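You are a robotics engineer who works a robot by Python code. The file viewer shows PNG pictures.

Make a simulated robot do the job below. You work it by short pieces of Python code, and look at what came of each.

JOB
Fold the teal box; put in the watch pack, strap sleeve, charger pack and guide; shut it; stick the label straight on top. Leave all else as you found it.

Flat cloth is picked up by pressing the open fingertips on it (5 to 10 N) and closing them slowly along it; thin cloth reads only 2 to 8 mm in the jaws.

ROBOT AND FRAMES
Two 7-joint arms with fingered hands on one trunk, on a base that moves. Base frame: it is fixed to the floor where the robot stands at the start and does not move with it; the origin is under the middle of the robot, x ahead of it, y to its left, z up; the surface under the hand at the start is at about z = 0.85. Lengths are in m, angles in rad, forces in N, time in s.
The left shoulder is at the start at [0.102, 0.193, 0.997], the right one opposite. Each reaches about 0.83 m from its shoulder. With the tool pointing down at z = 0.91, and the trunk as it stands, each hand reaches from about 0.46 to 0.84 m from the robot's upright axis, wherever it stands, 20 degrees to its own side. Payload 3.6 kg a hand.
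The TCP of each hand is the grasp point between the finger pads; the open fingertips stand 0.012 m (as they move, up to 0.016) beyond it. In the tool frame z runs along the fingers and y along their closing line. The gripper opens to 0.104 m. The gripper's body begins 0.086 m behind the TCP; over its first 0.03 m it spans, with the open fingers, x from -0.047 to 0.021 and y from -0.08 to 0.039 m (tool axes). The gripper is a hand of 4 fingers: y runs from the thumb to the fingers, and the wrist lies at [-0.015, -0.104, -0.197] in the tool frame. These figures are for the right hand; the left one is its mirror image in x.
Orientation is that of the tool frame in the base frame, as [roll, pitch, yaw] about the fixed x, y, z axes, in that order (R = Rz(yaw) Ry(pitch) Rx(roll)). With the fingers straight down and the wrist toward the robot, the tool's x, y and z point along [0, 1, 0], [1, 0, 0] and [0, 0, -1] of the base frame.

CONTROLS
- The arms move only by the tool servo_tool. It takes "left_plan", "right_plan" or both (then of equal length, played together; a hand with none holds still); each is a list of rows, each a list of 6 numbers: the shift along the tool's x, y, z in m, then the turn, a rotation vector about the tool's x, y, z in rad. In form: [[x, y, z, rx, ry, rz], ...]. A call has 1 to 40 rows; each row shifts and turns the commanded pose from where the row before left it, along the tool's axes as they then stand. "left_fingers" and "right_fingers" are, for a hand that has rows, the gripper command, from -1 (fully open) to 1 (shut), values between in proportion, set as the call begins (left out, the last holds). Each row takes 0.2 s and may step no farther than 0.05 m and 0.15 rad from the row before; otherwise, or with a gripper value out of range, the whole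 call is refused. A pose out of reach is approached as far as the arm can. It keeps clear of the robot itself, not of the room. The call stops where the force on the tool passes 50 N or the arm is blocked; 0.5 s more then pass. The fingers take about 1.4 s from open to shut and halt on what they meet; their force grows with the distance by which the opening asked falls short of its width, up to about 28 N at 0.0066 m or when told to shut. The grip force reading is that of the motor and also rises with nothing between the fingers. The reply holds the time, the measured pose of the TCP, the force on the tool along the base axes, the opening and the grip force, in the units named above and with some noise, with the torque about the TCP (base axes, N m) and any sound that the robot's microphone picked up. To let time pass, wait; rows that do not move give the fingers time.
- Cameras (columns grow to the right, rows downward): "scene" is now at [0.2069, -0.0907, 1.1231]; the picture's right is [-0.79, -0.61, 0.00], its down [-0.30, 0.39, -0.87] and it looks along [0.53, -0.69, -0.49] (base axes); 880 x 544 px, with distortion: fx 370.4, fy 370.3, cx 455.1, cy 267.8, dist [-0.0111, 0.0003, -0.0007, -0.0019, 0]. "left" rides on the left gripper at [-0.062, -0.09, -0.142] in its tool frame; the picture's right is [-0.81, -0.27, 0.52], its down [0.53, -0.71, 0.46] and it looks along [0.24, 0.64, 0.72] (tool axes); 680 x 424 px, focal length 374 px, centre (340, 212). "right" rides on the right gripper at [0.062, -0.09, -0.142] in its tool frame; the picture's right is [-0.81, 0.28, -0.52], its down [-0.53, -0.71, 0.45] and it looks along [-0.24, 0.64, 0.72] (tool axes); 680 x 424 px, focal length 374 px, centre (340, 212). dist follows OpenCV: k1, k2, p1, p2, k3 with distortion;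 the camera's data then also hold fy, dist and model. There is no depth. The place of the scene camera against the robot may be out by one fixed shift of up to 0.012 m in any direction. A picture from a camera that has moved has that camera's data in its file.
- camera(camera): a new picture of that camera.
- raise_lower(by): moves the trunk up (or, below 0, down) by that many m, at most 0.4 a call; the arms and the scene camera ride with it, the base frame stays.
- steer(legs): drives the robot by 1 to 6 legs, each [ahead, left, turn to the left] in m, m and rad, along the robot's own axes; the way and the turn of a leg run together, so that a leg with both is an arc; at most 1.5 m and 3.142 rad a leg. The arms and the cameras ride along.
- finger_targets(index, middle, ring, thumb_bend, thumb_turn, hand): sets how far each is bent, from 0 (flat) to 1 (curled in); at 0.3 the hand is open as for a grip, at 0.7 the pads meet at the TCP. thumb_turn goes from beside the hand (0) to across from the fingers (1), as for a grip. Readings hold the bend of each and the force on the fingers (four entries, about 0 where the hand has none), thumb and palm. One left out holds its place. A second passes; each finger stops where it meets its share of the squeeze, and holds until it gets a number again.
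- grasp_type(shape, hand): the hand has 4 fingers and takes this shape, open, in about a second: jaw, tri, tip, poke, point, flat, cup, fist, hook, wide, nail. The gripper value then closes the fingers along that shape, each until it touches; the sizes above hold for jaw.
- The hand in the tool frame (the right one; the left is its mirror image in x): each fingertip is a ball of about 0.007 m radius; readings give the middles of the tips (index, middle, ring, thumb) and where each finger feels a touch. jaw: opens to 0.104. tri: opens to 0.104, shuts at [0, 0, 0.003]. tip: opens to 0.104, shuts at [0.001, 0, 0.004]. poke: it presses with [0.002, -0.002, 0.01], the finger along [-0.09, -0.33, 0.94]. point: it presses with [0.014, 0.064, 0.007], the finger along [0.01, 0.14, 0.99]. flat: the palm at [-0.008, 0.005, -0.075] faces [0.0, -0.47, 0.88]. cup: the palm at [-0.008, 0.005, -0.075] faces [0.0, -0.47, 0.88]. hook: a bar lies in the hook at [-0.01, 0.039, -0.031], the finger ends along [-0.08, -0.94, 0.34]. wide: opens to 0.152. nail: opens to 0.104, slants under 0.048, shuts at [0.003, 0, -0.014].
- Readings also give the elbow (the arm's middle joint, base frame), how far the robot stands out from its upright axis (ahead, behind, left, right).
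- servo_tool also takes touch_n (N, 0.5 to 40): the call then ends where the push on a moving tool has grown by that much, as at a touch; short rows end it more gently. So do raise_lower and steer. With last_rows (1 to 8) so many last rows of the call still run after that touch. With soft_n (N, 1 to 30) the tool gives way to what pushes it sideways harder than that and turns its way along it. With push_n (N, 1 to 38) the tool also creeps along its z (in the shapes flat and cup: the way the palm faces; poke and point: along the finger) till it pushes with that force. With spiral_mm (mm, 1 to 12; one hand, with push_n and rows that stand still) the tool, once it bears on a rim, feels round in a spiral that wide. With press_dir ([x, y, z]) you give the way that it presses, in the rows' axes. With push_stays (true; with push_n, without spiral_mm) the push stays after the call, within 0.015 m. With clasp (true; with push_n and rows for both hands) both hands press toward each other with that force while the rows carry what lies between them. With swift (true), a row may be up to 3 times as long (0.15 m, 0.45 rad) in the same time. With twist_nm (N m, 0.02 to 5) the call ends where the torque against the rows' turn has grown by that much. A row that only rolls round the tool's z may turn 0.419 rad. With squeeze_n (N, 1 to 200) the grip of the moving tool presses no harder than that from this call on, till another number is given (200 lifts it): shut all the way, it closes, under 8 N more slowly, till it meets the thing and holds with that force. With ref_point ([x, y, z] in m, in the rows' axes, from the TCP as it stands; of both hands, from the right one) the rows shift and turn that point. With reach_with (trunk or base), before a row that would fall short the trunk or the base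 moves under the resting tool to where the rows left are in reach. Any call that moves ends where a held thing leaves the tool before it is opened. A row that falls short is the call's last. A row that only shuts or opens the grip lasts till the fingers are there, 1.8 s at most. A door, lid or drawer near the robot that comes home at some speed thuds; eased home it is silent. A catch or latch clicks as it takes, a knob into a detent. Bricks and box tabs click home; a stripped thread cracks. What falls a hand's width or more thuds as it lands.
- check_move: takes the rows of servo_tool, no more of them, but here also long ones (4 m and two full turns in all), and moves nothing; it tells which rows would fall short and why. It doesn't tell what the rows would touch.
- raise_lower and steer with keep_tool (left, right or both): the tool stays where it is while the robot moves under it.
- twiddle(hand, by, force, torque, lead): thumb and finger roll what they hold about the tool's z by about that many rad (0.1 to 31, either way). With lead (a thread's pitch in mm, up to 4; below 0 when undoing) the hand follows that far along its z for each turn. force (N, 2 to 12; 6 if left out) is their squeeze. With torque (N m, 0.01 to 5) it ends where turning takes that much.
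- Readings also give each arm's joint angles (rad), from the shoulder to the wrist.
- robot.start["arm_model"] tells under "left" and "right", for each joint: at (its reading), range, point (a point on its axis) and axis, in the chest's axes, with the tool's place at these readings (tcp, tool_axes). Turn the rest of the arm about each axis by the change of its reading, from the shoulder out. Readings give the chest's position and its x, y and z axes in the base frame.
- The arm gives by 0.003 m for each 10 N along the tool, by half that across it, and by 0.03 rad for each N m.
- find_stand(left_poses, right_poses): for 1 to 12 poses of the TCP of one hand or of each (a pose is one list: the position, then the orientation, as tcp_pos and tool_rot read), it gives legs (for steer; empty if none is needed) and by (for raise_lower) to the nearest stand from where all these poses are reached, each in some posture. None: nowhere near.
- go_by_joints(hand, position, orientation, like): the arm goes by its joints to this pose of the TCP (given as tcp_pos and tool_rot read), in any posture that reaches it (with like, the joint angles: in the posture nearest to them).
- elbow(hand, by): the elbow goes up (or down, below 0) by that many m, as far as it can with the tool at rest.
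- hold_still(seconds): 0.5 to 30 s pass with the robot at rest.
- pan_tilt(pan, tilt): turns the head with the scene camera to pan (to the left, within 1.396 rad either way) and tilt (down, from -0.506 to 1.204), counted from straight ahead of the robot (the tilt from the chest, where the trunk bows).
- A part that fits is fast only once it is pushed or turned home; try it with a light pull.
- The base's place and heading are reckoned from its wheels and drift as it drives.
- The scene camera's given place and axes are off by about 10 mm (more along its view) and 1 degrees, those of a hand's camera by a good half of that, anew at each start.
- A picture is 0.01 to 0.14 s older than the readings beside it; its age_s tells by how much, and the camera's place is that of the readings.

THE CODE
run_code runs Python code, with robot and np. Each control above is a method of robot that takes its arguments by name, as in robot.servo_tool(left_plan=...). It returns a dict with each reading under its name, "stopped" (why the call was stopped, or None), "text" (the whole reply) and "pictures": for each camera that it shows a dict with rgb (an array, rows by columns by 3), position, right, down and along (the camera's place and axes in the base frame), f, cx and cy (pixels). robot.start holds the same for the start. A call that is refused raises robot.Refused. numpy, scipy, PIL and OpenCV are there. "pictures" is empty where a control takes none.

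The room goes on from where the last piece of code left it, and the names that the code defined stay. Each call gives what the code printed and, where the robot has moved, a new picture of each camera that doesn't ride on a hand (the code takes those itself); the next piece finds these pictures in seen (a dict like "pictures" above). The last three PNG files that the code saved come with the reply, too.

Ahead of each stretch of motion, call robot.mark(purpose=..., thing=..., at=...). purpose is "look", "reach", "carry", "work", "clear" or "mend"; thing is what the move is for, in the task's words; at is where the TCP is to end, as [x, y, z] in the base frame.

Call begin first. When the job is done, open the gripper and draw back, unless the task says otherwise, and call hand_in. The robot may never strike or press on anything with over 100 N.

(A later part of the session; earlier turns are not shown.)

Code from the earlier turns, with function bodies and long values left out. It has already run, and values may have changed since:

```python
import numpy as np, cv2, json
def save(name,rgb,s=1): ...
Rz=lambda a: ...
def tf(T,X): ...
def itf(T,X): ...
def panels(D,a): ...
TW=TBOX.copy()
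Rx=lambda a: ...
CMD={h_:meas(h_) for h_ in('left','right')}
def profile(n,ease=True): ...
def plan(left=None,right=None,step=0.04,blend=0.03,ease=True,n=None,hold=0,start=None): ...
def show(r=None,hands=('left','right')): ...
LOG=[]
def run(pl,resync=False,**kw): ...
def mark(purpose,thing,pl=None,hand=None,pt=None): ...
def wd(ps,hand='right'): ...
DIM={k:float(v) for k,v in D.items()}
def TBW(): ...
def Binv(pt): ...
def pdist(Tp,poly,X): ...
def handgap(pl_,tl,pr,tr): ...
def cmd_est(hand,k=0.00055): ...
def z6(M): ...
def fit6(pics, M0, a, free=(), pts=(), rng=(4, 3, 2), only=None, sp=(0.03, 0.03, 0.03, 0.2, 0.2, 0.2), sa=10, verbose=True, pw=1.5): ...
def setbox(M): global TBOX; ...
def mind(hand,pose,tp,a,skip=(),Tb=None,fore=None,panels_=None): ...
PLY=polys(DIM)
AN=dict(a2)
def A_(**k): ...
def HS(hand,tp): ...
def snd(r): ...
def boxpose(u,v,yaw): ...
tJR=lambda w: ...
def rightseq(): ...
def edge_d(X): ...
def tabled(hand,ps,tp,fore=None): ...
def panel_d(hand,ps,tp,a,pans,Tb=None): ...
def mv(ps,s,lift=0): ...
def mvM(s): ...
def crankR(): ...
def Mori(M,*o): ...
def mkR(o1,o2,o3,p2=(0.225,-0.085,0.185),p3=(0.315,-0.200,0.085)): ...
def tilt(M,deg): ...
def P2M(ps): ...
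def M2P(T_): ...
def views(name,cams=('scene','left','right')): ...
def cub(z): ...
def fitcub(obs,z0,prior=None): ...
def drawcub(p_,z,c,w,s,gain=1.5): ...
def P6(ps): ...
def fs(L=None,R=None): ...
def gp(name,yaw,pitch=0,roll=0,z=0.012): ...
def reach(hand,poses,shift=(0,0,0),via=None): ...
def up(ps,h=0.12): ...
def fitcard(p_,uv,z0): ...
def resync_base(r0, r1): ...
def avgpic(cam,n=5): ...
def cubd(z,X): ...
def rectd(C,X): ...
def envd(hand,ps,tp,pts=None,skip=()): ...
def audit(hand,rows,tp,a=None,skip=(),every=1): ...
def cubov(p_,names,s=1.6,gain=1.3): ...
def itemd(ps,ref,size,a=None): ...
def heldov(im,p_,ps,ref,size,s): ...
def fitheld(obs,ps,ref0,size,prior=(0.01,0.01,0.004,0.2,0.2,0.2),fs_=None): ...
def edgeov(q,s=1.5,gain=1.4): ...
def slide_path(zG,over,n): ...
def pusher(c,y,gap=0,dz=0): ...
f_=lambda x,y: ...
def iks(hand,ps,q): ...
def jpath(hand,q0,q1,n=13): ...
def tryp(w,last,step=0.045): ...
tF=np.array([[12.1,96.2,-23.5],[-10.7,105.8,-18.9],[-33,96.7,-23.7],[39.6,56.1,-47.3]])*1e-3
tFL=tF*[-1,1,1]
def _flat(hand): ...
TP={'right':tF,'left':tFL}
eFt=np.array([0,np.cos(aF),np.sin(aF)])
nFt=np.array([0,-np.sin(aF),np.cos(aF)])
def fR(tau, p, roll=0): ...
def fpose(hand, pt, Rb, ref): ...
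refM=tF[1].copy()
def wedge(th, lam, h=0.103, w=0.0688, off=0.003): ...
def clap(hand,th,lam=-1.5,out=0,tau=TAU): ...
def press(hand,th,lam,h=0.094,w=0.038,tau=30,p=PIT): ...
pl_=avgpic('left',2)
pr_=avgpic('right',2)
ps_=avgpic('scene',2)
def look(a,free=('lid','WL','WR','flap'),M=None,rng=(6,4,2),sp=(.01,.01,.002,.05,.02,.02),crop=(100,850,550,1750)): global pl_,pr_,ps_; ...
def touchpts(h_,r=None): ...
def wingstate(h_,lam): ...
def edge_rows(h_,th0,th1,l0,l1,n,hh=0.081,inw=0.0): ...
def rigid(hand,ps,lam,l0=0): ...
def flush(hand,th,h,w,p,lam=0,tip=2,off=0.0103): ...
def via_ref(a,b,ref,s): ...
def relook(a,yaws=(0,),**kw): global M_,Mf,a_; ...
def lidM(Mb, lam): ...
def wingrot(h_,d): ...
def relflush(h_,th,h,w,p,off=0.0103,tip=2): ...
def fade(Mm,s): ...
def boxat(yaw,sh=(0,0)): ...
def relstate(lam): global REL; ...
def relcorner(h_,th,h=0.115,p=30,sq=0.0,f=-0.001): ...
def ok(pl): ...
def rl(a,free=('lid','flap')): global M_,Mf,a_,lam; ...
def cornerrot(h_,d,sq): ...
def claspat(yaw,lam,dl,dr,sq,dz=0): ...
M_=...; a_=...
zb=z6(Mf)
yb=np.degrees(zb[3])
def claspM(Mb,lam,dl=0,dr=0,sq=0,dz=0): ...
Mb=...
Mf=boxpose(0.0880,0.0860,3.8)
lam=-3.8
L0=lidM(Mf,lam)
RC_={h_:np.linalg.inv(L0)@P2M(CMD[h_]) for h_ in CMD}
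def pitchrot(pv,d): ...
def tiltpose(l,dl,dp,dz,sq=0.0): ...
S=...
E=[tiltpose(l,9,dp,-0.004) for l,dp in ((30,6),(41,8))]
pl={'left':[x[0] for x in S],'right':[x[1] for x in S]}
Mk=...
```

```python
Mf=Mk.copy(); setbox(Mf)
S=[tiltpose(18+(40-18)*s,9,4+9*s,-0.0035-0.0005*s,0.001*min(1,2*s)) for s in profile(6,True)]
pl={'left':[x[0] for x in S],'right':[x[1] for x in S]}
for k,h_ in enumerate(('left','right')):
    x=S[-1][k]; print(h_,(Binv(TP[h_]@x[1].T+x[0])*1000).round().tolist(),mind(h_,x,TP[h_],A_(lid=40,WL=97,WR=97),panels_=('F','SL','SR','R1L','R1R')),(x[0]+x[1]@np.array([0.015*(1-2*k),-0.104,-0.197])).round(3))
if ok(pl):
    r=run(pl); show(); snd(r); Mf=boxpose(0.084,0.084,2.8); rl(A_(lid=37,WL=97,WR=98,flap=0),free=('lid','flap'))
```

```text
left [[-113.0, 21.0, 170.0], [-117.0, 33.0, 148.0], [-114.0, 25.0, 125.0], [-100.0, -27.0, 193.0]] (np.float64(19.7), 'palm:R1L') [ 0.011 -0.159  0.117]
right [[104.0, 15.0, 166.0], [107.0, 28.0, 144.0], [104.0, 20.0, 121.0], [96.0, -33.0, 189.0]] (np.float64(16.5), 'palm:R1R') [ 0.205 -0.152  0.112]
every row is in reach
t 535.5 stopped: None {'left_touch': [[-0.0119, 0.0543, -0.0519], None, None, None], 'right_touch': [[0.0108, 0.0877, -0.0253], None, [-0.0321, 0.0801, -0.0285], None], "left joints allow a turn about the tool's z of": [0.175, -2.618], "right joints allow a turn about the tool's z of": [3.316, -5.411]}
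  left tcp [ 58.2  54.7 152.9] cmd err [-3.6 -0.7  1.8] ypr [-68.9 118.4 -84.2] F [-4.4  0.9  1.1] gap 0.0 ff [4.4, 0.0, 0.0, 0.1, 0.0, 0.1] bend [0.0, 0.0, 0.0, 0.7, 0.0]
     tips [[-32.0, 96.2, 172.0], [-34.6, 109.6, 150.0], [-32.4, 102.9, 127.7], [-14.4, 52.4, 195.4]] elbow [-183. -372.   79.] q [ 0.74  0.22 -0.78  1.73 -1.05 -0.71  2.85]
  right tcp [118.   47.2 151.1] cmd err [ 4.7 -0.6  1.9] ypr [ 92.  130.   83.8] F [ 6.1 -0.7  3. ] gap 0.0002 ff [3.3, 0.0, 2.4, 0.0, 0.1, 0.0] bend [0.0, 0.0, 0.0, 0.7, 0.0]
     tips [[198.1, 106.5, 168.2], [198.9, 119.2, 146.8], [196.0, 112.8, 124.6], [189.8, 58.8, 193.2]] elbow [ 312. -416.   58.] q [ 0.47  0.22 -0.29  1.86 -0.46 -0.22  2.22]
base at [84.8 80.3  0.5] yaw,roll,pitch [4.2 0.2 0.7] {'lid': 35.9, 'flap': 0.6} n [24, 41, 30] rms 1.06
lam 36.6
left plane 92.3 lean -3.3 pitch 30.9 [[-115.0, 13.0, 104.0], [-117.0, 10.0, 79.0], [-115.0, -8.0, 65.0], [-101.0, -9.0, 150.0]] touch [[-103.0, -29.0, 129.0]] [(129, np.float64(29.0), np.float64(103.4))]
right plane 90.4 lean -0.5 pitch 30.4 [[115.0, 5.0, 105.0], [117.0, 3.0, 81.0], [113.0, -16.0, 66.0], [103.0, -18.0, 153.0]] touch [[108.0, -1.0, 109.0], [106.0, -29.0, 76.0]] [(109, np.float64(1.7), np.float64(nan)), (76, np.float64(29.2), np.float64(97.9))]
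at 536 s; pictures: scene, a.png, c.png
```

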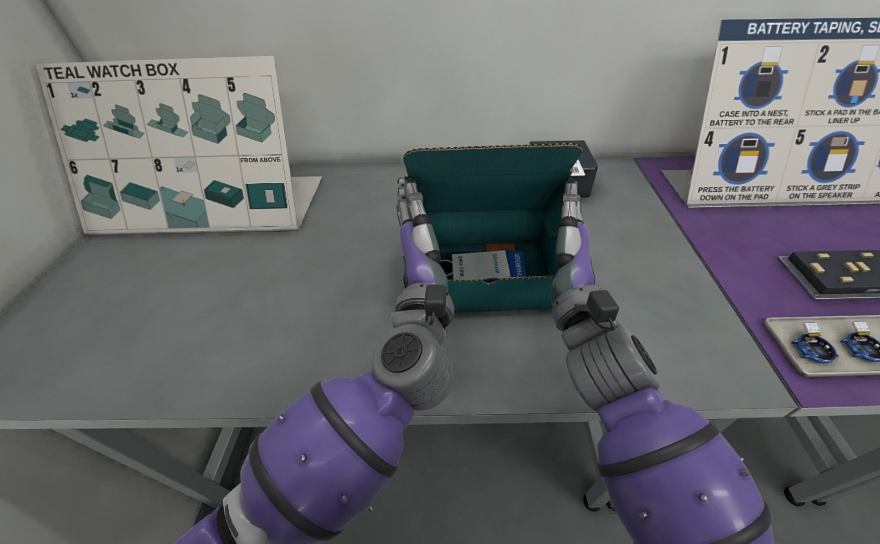

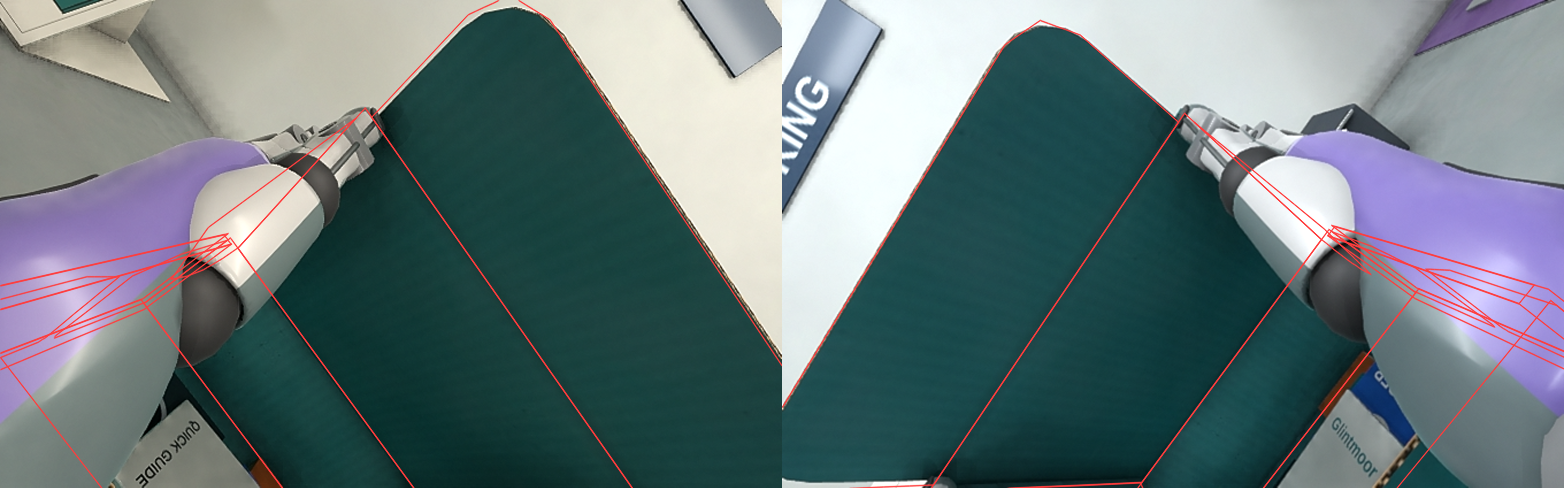

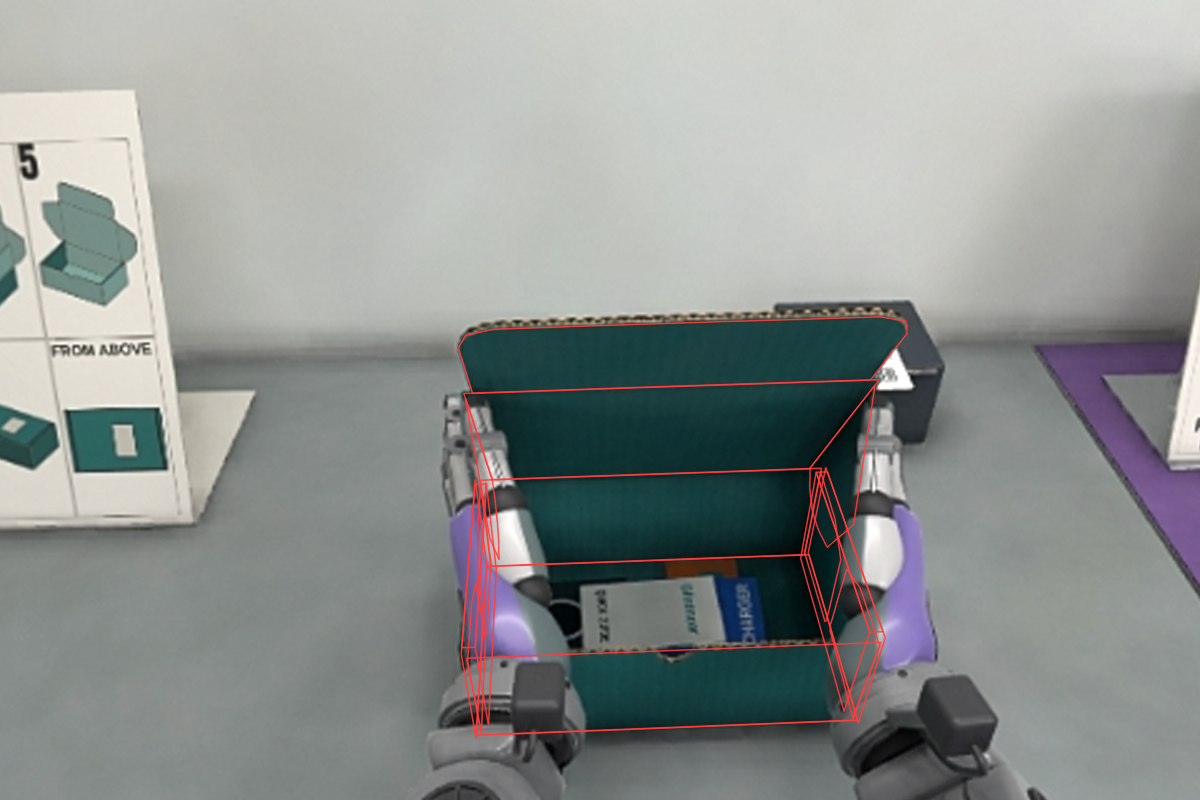

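```python
Mf=boxpose(0.0845,0.0830,3.2); setbox(Mf); ux=TBW()[:3,0]
for h_ in CMD: CMD[h_]=cmd_est(h_)
cL,cR=CMD['left'],CMD['right']
def ftip(h_,pt,tau,p,roll,ref=None):
    pt=np.array(pt,float)*1e-3
    return fpose(h_,pt*([-1,1,1] if h_=='left' else 1),fR(tau,p,roll),refM if ref is None else ref)
wl=[(cL[0]-ux*0.042+[0,0,0.004],cL[1]),ftip('left',(-175,-25,240),12,-5,40),ftip('left',(-120,-45,305),18,-15,75),ftip('left',(-10,-42,308),18,-22,90)]
wr=[(cR[0]+ux*0.042+[0,0,0.004],cR[1]),ftip('right',(160,55,185),35,20,0),ftip('right',(75,72,190),65,38,10)]
pl=plan(left=wl,right=wr,step=0.04,blend=0.025); print(len(pl['left'])); ok(pl)
for x,y in zip(pl['left'],pl['right']):
    print((Binv(x[0]+x[1]@tFL[1])*1000).round(),min(mind('left',x,tFL,A_(lid=l,WL=90,WR=90,flap=0)) for l in (22,30,37)),'|',(Binv(y[0]+y[1]@tF[1])*1000).round(),min(mind('right',y,tF,A_(lid=l,WL=90,WR=90,flap=0)) for l in (22,30,37)),handgap(x,tFL,y,tF),wd([x],'left'),wd([y]))
```

```text
17
every row is in reach
[-127.   33.  151.] (np.float64(1.9), 'index:WL') | [122.  31. 147.] (np.float64(2.2), 'index_tip:WR') (113, 'wrist', 'wrist') [0.427] [0.405]
[-153.   32.  155.] (np.float64(23.3), 'thumb_tip:WL') | [146.  31. 150.] (np.float64(22.7), 'thumb_tip:WR') (165, 'camera', 'camera') [0.416] [0.402]
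[-163.   23.  170.] (np.float64(34.7), 'thumb_tip:flap') | [156.  36. 156.] (np.float64(34.0), 'thumb_tip:WR') (206, 'camera', 'camera') [0.396] [0.394]
[-168.   14.  185.] (np.float64(37.0), 'thumb_tip:flap') | [157.  41. 162.] (np.float64(38.0), 'index_tip:WR') (237, 'camera', 'camera') [0.378] [0.389]
[-171.    5.  200.] (np.float64(38.9), 'thumb_tip:flap') | [158.  46. 167.] (np.float64(39.4), 'index_tip:WR') (268, 'camera', 'camera') [0.36] [0.39]
[-173.   -4.  214.] (np.float64(42.7), 'thumb_tip:flap') | [159.  49. 172.] (np.float64(41.1), 'index_tip:WR') (296, 'thenar', 'thenar') [0.343] [0.395]
[-175.  -14.  227.] (np.float64(48.6), 'thumb_tip:flap') | [159.  52. 176.] (np.float64(43.0), 'index_tip:WR') (307, 'thumb_tip', 'thenar') [0.326] [0.404]
[-175.  -24.  239.] (np.float64(51.2), 'index_tip:flap') | [160.  54. 180.] (np.float64(44.5), 'middle_tip:WR') (314, 'thumb_tip', 'thumb') [0.31] [0.417]
[-167.  -27.  253.] (np.float64(45.6), 'index_tip:flap') | [160.  55. 184.] (np.float64(45.3), 'middle_tip:WR') (312, 'thumb_tip', 'thumb') [0.306] [0.433]
[-158.  -31.  267.] (np.float64(40.3), 'index_tip:flap') | [151.  58. 186.] (np.float64(38.7), 'middle_tip:WR') (297, 'index_tip', 'thumb_tip') [0.304] [0.449]
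[-148.  -34.  279.] (np.float64(35.3), 'index_tip:flap') | [138.  62. 188.] (np.float64(30.7), 'middle_tip:WR') (277, 'index_tip', 'thumb_tip') [0.302] [0.465]
[-137.  -38.  290.] (np.float64(34.5), 'index_tip:flap') | [126.  66. 189.] (np.float64(23.9), 'ring_tip:WR') (257, 'index_tip', 'thumb_tip') [0.301] [0.482]
[-126.  -43.  300.] (np.float64(36.2), 'middle_tip:flap') | [113.  68. 190.] (np.float64(16.3), 'ring_tip:WR') (238, 'index_tip', 'thumb_tip') [0.3] [0.498]
[-98. -44. 306.] (np.float64(29.1), 'middle_tip:flap') | [100.  70. 190.] (np.float64(11.2), 'ring_tip:lid') (203, 'index_tip', 'thumb_tip') [0.308] [0.515]
[-54. -43. 308.] (np.float64(20.8), 'ring_tip:flap') | [ 87.  71. 190.] (np.float64(10.9), 'ring_tip:lid') (156, 'index_tip', 'thumb_tip') [0.33] [0.531]
[-23. -42. 308.] (np.float64(21.9), 'ring_tip:flap') | [ 79.  72. 190.] (np.float64(11.1), 'thumb:flap') (127, 'index_tip', 'thumb_tip') [0.348] [0.543]
[-10. -42. 308.] (np.float64(22.3), 'ring_tip:flap') | [ 75.  72. 190.] (np.float64(10.5), 'thumb:flap') (116, 'index_tip', 'thumb') [0.357] [0.548]
at 536 s; pictures: scene
```

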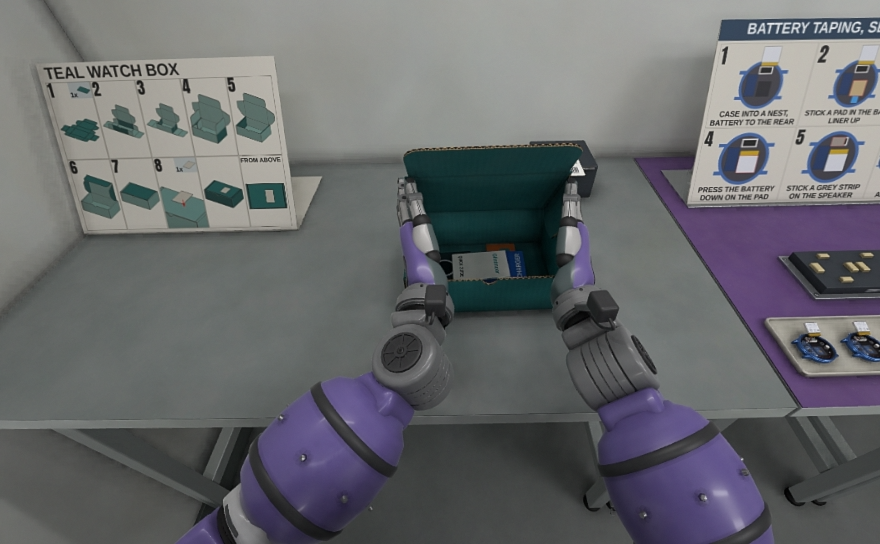

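```python
print(type(pl), pl.keys() if isinstance(pl,dict) else len(pl))
import inspect
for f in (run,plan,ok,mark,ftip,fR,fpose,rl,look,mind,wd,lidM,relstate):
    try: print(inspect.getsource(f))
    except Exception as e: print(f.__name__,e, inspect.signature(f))
p=avgpic('scene',2); save(p['rgb'],'a.png') if False else None
```

```text
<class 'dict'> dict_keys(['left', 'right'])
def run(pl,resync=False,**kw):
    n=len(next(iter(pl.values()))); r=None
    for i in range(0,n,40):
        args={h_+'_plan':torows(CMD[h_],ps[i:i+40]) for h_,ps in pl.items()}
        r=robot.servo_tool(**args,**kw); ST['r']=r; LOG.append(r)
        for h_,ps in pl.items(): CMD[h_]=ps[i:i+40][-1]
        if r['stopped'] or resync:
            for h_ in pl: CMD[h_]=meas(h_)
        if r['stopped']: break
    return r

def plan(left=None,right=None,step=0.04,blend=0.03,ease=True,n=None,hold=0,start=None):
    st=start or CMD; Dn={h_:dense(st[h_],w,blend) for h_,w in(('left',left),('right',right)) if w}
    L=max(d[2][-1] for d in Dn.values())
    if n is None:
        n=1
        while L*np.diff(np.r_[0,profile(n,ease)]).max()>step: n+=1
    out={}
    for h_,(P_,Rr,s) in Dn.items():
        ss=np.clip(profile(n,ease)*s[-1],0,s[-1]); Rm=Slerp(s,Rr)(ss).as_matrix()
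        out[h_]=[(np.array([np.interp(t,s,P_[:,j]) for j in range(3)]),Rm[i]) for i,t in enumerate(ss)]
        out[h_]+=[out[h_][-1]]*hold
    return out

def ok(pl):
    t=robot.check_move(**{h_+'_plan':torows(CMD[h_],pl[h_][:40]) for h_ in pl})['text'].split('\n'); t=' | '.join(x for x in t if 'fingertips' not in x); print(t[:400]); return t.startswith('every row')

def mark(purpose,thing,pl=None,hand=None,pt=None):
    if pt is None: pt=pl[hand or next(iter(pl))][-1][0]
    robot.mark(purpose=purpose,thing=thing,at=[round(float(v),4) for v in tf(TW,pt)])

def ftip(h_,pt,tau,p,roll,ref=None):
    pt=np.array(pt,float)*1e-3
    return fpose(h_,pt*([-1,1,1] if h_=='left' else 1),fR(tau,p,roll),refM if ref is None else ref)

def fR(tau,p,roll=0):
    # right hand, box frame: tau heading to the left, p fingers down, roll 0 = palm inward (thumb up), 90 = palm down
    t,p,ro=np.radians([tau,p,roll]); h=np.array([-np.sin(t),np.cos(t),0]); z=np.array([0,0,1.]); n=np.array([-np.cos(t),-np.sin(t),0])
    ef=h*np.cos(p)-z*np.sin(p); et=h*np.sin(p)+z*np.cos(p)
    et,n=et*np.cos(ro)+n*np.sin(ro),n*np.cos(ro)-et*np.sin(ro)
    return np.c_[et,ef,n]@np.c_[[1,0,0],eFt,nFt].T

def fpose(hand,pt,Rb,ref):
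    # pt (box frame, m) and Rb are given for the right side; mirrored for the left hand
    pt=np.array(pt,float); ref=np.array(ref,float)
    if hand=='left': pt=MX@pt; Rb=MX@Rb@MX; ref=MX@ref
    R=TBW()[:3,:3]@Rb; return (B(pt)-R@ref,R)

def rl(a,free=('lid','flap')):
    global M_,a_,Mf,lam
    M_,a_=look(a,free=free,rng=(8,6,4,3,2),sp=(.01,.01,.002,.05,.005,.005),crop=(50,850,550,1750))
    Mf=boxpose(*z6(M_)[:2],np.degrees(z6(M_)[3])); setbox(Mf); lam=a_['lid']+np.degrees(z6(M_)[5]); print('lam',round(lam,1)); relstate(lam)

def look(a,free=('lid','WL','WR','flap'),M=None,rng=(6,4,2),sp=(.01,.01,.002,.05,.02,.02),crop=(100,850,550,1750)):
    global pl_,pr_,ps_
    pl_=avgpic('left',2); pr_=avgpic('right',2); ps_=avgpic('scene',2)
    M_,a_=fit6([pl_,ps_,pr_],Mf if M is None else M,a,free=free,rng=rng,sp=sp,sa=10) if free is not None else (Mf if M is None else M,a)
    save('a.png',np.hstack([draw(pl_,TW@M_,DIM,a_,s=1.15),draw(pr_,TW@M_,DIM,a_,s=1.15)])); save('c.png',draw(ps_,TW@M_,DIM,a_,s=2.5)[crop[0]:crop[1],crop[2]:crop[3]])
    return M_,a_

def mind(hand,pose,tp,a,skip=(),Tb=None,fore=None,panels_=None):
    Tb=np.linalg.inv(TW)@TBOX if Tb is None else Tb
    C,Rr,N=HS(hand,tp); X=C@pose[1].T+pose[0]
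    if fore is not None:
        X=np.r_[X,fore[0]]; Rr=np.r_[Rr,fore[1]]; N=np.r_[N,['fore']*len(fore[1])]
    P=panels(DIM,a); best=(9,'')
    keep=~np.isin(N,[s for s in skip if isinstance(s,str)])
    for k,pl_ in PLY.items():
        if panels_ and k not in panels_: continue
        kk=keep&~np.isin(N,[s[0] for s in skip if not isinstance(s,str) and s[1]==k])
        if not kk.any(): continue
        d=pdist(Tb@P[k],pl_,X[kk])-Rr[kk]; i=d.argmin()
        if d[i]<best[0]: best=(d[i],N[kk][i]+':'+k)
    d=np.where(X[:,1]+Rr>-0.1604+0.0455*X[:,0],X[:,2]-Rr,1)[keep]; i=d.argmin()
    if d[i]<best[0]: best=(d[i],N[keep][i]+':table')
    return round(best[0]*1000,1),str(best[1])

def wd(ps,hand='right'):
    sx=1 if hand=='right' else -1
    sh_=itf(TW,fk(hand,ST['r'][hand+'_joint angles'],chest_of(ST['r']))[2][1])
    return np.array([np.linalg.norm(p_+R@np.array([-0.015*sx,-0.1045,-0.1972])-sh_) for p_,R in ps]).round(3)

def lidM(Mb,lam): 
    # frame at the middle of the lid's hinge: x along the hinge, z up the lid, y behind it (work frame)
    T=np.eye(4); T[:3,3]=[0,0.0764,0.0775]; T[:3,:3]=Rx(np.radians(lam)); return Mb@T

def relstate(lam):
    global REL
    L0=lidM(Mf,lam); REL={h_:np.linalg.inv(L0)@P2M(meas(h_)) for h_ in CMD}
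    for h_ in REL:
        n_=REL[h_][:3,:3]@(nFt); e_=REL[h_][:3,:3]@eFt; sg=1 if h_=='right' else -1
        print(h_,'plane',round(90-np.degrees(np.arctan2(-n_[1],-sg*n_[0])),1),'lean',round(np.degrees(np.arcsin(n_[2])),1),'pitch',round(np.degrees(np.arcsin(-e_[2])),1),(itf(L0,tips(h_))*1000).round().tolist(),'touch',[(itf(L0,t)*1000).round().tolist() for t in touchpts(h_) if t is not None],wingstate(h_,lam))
at 536 s; pictures: none, as the robot has not moved
```

```python
if ok(pl):
    mark('reach','the lid flap of the teal box',pl,'left')
    r=run(pl); show(r); snd(r)
    rl(A_(lid=31,WL=90,WR=90,flap=0))
```

```text
every row is in reach
t 539.9 stopped: None {'right_touch': [None, None, None, [0.0443, 0.0567, -0.0411]], "left joints allow a turn about the tool's z of": [2.269, -1.745], "right joints allow a turn about the tool's z of": [0.0, -0.873]}
  left tcp [ 78.6   9.4 204.8] cmd err [-0.9  0.7 -0. ] ypr [-15.2  63.5  -0.2] F [ 1.   0.2 -0.7] gap 0.096 ff [0.0, 0.0, 0.1, 0.0, 0.1, 0.0] bend [0.0, 0.0, 0.0, 0.7, 0.0]
     tips [[95.0, 26.2, 301.1], [75.2, 41.7, 307.7], [52.4, 39.8, 302.6], [112.6, -16.8, 277.2]] elbow [-255. -305.  146.] q [ 1.09  0.47 -1.17  2.07 -0.8  -0.98  1.39]
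  right tcp [178.1  61.  225.6] cmd err [ 3.2  1.2 -2.1] ypr [ -5.7 -36.4  51.8] F [1.4 0.3 0.6] gap 0.096 ff [0.1, 0.0, 0.0, 0.0, 1.3, 0.0] bend [0.0, 0.0, 0.0, 0.7, 0.0]
     tips [[151.3, 158.0, 212.6], [158.4, 160.5, 187.5], [177.4, 154.0, 176.8], [163.2, 136.2, 260.1]] elbow [ 400. -199.  438.] q [ 2.35  0.59 -2.47  1.02  0.09  1.09  3.02]
base at [73.2 80.8  1.5] yaw,roll,pitch [ 7.6 -0.1  0.9] {'lid': 27.4, 'flap': 8.0} n [8, 14, 31] rms 0.91
lam 28.3
left plane 47.1 lean -78.3 pitch 4.4 [[14.0, -13.0, 257.0], [-3.0, 6.0, 255.0], [-26.0, 5.0, 250.0], [26.0, -64.0, 258.0]] touch [] []
right plane 24.0 lean 18.6 pitch 45.5 [[88.0, 54.0, 121.0], [95.0, 43.0, 98.0], [113.0, 30.0, 93.0], [97.0, 56.0, 174.0]] touch [[90.0, 54.0, 175.0]] [(175, np.float64(56.3), np.float64(-103.8))]
at 540 s; pictures: scene, a.png, c.png
```

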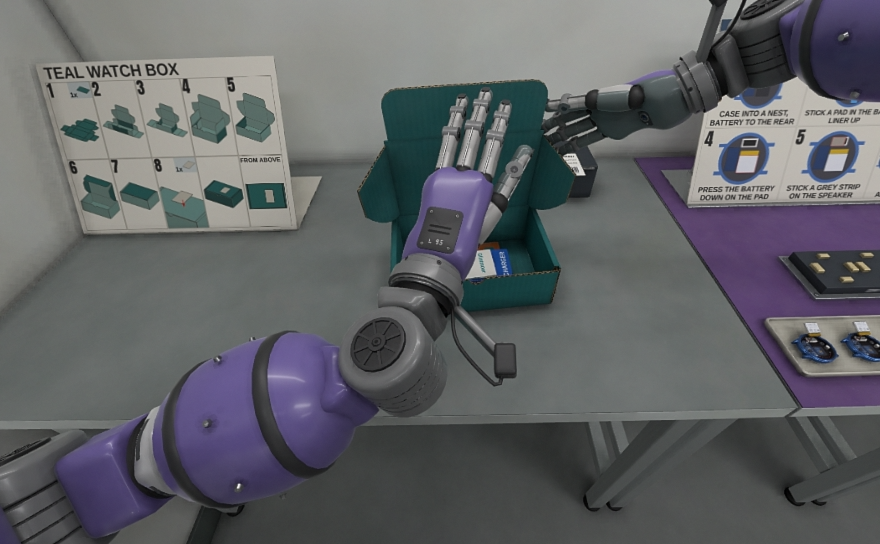

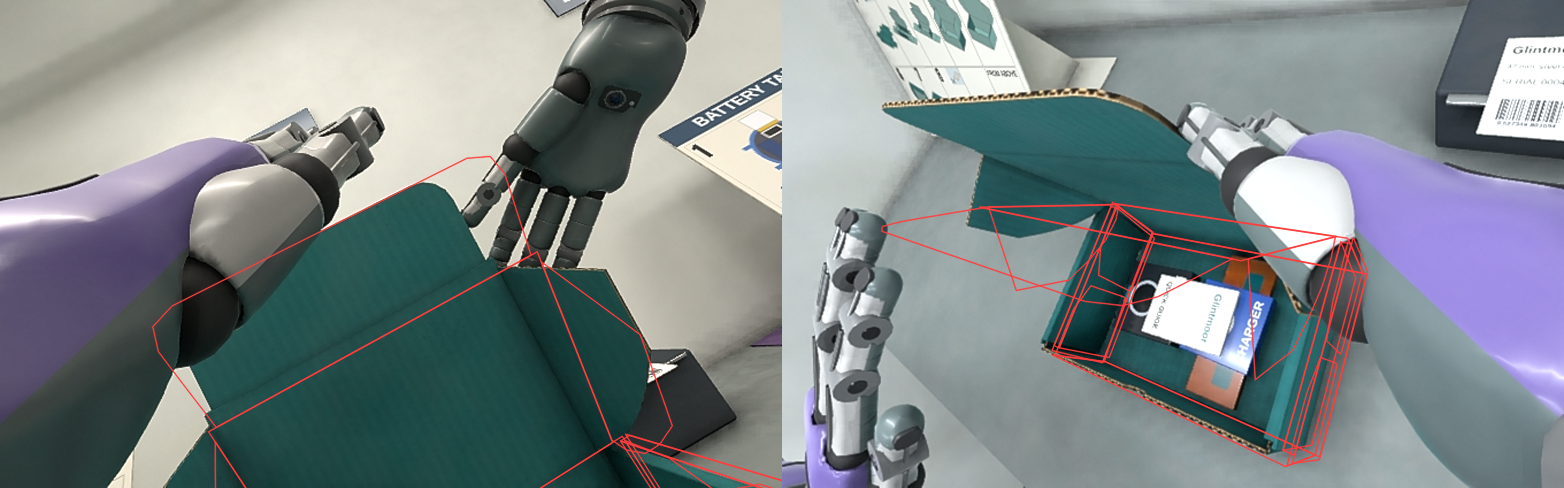

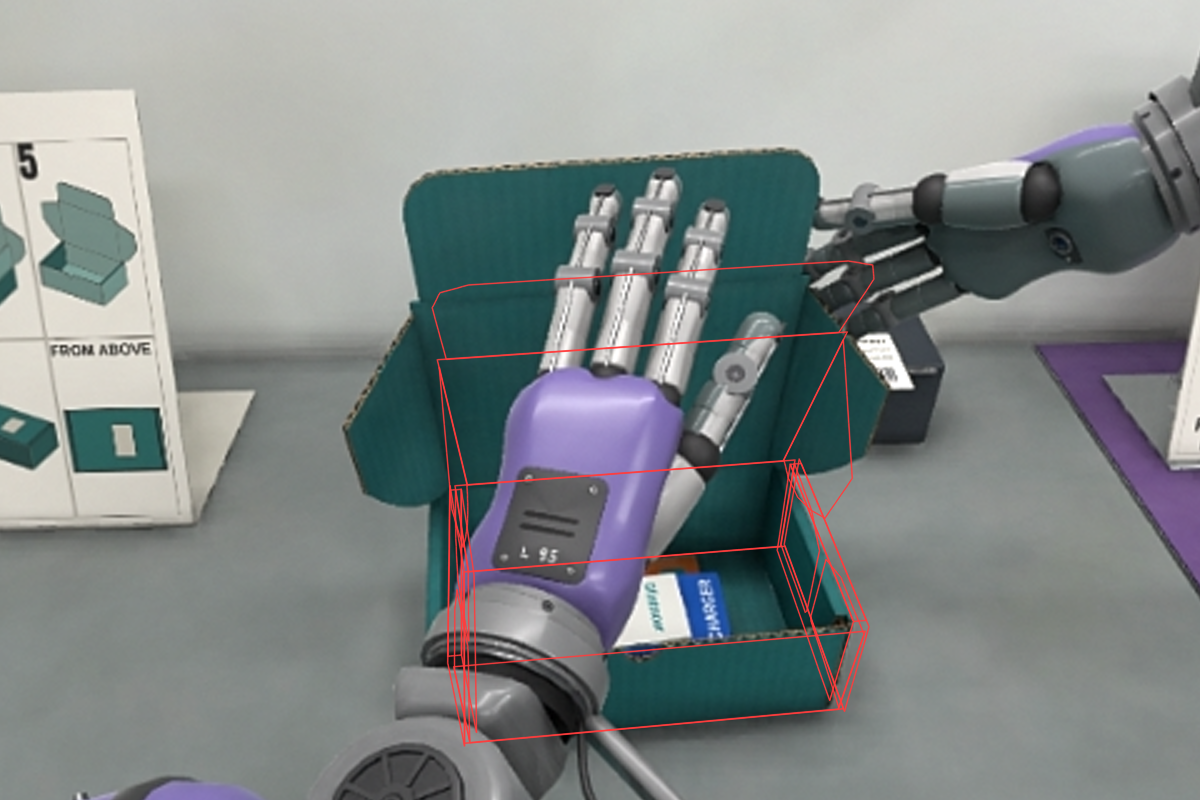

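```python
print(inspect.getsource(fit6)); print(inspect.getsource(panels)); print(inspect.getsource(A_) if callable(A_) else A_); print(AN); print(DIM); print({k:np.round(np.array(v)*1000,1).tolist() for k,v in PLY.items() if k in('lid','WL','WR','flap')})
best=[]
for l0 in (5,12):
  for u0,y0 in ((65,5),(62,8)):
    M1,a1=fit6([pl_,ps_,pr_],boxpose(u0*1e-3,0.083,y0),A_(lid=l0,WL=52,WR=55,flap=2),free=('lid','WL','WR','flap'),rng=(14,10,8,6,4,3,2),sp=(.02,.02,.002,.1,.005,.005),sa=10)
```

```text
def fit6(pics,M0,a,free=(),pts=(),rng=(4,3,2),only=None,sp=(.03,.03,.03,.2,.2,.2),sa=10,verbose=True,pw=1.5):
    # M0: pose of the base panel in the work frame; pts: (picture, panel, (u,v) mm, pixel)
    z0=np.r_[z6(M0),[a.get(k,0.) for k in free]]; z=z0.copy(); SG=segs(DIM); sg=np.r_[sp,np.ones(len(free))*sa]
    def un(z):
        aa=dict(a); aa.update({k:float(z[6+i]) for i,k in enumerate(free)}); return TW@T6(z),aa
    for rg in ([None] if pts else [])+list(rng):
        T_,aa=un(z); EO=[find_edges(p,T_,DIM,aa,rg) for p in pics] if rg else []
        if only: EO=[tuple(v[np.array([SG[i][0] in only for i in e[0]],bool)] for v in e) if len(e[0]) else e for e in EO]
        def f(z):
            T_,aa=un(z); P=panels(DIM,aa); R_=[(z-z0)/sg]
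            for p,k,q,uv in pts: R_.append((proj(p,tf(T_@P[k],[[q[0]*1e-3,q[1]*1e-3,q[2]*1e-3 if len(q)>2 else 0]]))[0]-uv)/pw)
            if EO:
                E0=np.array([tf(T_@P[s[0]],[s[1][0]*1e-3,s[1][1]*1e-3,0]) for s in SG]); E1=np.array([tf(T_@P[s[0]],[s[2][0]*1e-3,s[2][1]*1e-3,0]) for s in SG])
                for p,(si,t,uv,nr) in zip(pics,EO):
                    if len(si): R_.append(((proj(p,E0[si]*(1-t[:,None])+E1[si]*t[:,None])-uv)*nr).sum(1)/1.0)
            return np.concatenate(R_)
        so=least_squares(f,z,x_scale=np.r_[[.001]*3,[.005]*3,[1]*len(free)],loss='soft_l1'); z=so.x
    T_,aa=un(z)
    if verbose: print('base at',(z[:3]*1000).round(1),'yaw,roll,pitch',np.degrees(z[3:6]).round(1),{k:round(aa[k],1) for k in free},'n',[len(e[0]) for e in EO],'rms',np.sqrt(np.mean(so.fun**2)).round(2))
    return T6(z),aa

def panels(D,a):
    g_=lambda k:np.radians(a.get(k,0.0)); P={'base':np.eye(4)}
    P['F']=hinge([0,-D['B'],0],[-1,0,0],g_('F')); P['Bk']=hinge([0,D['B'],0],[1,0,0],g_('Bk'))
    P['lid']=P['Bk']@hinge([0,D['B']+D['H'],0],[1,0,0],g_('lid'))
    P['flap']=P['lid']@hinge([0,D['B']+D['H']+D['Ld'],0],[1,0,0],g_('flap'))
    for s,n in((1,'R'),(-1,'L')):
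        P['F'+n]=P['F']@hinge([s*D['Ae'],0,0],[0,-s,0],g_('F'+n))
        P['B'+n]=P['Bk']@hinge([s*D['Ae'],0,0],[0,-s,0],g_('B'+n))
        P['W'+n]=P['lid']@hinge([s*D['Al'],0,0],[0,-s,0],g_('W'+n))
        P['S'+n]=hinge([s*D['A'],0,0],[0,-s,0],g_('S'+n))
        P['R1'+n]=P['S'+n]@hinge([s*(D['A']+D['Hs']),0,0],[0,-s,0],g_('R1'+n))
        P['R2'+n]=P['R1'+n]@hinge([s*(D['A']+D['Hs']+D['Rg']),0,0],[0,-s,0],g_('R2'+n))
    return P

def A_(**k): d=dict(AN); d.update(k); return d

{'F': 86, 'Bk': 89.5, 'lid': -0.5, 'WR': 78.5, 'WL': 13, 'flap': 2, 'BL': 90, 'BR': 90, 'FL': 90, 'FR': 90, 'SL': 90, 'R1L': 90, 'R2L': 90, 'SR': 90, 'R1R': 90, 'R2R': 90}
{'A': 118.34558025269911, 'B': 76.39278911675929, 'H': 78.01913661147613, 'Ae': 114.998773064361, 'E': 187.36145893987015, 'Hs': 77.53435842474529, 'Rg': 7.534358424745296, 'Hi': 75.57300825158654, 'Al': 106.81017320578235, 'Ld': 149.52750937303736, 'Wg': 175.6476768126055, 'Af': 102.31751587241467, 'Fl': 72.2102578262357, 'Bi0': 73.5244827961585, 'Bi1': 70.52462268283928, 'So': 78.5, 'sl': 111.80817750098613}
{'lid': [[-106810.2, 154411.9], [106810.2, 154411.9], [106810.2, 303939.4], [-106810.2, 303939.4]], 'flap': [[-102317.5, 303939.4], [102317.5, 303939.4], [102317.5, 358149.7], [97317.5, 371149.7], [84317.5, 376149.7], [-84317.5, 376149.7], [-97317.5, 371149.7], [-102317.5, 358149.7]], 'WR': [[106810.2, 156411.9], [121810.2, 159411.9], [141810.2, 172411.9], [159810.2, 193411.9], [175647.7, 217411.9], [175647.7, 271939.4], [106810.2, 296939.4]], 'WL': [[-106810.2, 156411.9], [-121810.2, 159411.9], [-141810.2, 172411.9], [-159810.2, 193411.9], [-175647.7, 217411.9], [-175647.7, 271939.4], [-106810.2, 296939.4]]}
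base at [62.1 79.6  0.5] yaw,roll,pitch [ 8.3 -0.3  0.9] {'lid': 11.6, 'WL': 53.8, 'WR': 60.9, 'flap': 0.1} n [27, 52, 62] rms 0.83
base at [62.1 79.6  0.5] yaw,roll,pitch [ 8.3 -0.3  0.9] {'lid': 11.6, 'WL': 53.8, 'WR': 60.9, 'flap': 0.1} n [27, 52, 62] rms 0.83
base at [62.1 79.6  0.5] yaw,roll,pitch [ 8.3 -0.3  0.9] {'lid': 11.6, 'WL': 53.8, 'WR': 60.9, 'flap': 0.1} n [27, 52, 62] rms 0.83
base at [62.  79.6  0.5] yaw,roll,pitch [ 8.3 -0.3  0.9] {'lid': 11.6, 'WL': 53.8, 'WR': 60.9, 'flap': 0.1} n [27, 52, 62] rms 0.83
at 540 s; pictures: none, as the robot has not moved
```

```python
Mf=M1
rl(A_(lid=11.6,WL=53.8,WR=60.9,flap=0),free=('lid','WL','WR','flap'))
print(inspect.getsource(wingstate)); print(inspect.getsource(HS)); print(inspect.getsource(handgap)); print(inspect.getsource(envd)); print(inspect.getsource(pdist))
print('eFt',eFt,'nFt',nFt,'refM',refM,'tF',tF)
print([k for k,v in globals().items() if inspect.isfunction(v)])
# history of the earlier wing fold
for i,r_ in enumerate(LOG[-22:]):
    print(len(LOG)-22+i, round(r_['time'],1) if 'time' in r_ else list(r_.keys())[:5], [(itf(TW,np.array(r_[h+'_tcp_pos']))*1000).round().tolist() for h in('left','right')], r_['stopped'])
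```

```text
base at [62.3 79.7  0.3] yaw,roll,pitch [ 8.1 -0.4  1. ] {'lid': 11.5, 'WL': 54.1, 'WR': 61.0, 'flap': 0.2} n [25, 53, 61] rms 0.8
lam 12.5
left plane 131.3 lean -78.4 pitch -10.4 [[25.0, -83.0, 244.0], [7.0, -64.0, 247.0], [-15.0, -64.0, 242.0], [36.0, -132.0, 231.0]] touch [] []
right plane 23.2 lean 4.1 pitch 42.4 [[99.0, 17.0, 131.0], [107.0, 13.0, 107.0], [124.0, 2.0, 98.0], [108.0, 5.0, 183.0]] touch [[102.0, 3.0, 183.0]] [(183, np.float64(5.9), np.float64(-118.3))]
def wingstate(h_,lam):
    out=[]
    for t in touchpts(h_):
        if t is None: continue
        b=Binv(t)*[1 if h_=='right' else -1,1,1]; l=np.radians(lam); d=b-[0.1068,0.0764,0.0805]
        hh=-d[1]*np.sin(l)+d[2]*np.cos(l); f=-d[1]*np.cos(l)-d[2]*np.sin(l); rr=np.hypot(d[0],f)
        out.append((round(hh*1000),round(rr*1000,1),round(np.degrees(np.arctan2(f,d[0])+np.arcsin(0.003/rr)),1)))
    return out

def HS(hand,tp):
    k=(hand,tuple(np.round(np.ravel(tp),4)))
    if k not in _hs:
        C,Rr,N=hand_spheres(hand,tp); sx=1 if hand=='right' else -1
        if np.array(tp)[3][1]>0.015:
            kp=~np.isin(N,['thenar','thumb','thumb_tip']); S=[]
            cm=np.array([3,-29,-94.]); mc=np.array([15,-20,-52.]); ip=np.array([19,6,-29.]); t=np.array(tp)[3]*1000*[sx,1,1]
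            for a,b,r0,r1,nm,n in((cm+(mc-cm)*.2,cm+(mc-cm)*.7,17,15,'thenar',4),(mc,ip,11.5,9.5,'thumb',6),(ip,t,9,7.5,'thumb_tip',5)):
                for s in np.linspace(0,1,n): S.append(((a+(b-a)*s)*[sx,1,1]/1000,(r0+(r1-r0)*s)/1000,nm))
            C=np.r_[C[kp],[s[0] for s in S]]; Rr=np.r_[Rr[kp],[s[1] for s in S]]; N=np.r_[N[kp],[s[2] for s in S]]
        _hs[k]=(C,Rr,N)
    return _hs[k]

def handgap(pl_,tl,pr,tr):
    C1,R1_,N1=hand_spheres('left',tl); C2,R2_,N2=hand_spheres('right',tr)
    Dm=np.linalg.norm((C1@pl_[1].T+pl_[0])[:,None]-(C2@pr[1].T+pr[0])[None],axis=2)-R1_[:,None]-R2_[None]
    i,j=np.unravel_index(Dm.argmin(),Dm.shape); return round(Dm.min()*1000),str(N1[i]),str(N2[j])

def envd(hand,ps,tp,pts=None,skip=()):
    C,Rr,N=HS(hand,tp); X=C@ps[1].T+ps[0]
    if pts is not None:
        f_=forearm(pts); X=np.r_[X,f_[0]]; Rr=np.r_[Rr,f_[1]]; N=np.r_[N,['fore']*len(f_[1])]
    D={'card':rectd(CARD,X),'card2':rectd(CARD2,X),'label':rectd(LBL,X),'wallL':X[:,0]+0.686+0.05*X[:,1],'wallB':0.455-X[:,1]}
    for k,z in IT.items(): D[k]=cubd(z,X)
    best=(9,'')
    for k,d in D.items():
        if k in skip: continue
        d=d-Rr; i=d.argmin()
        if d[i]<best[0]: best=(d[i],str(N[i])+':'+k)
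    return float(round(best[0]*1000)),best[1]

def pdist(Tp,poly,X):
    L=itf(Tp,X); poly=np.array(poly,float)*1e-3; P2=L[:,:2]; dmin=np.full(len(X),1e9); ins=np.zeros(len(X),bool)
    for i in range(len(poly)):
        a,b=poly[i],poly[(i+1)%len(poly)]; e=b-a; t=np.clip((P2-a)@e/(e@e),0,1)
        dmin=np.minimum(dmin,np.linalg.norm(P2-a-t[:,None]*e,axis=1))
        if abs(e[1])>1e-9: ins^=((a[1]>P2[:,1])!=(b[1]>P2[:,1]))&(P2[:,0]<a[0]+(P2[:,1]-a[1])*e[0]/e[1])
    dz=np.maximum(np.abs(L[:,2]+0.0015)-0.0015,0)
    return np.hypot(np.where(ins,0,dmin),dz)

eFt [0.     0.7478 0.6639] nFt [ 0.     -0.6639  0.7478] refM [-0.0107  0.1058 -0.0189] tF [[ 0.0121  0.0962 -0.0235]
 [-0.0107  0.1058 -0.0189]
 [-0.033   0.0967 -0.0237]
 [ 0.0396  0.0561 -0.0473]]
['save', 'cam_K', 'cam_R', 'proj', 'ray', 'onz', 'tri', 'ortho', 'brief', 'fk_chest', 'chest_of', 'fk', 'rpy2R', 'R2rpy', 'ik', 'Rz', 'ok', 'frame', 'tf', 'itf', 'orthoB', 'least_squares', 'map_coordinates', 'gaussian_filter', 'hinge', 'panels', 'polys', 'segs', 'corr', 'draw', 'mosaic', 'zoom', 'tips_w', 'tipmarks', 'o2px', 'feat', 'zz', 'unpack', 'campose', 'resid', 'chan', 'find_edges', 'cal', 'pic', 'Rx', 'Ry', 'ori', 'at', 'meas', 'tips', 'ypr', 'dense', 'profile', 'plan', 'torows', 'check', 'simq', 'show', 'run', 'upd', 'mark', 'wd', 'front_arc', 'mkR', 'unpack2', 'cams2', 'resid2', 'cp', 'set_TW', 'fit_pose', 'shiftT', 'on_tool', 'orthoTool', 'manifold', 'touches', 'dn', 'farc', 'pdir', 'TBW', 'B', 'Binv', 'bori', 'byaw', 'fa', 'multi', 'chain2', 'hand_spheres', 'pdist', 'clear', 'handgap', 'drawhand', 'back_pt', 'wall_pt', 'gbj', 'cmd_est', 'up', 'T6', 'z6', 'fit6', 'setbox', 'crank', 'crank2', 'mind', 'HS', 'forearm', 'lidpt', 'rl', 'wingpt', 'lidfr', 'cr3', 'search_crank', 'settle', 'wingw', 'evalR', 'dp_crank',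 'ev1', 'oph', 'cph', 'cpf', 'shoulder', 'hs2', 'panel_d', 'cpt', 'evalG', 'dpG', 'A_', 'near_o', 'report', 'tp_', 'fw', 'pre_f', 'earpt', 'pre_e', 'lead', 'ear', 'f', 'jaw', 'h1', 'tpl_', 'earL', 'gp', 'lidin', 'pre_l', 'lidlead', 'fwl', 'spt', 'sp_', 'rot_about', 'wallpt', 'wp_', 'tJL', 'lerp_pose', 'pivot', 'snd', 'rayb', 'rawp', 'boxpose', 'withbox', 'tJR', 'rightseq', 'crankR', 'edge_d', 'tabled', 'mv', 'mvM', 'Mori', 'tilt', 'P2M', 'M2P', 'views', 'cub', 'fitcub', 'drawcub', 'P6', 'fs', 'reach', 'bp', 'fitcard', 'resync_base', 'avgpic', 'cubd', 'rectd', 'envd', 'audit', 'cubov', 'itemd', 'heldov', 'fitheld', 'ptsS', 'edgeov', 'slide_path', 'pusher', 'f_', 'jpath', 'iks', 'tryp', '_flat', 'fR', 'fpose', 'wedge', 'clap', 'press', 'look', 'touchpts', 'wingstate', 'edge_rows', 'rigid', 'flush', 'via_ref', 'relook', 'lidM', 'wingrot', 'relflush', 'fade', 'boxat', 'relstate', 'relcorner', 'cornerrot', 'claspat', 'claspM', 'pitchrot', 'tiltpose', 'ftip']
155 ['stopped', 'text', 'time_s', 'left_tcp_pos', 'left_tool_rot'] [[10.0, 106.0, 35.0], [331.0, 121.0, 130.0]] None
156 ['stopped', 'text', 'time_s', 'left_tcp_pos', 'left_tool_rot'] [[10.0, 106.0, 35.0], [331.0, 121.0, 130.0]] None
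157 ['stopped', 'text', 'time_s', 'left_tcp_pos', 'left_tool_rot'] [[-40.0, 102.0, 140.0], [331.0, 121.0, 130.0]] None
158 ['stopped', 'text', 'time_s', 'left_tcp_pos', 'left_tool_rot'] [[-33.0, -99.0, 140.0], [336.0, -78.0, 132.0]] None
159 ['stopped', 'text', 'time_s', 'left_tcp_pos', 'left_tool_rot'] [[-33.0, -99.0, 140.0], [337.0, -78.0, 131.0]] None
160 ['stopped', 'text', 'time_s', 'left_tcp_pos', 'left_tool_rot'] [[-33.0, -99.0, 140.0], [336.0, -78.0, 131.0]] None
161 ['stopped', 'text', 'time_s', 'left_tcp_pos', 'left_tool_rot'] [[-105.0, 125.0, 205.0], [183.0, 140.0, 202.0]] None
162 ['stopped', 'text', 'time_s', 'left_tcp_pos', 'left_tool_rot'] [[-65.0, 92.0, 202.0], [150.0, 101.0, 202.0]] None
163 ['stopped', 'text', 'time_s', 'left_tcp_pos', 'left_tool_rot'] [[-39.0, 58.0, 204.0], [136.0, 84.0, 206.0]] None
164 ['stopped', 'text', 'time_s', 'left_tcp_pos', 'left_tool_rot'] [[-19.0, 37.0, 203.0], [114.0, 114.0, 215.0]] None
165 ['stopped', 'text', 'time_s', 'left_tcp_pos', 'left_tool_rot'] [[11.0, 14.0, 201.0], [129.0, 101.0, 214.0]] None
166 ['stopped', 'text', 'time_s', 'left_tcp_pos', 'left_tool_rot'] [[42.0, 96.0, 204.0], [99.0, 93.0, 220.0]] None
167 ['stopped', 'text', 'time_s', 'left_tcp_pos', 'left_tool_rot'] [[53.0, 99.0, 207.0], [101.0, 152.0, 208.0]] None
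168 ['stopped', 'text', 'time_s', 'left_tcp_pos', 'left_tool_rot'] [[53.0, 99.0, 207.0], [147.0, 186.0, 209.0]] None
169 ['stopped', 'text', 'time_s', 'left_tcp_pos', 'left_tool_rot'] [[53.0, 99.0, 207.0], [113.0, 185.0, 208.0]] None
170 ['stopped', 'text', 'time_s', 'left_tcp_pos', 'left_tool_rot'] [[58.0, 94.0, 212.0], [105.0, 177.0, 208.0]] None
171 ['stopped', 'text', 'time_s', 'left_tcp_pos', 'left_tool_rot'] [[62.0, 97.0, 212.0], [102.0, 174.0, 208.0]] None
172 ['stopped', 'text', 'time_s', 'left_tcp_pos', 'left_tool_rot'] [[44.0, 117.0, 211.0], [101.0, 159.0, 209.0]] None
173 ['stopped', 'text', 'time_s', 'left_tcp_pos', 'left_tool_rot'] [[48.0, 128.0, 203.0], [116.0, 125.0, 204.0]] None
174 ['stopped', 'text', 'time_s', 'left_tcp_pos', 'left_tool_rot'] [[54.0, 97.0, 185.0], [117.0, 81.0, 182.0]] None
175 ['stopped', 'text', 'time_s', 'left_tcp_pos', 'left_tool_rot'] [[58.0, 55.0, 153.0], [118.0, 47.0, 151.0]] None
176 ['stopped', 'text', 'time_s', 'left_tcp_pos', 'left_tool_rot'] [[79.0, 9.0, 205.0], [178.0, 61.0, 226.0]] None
at 540 s; pictures: a.png, c.png
```

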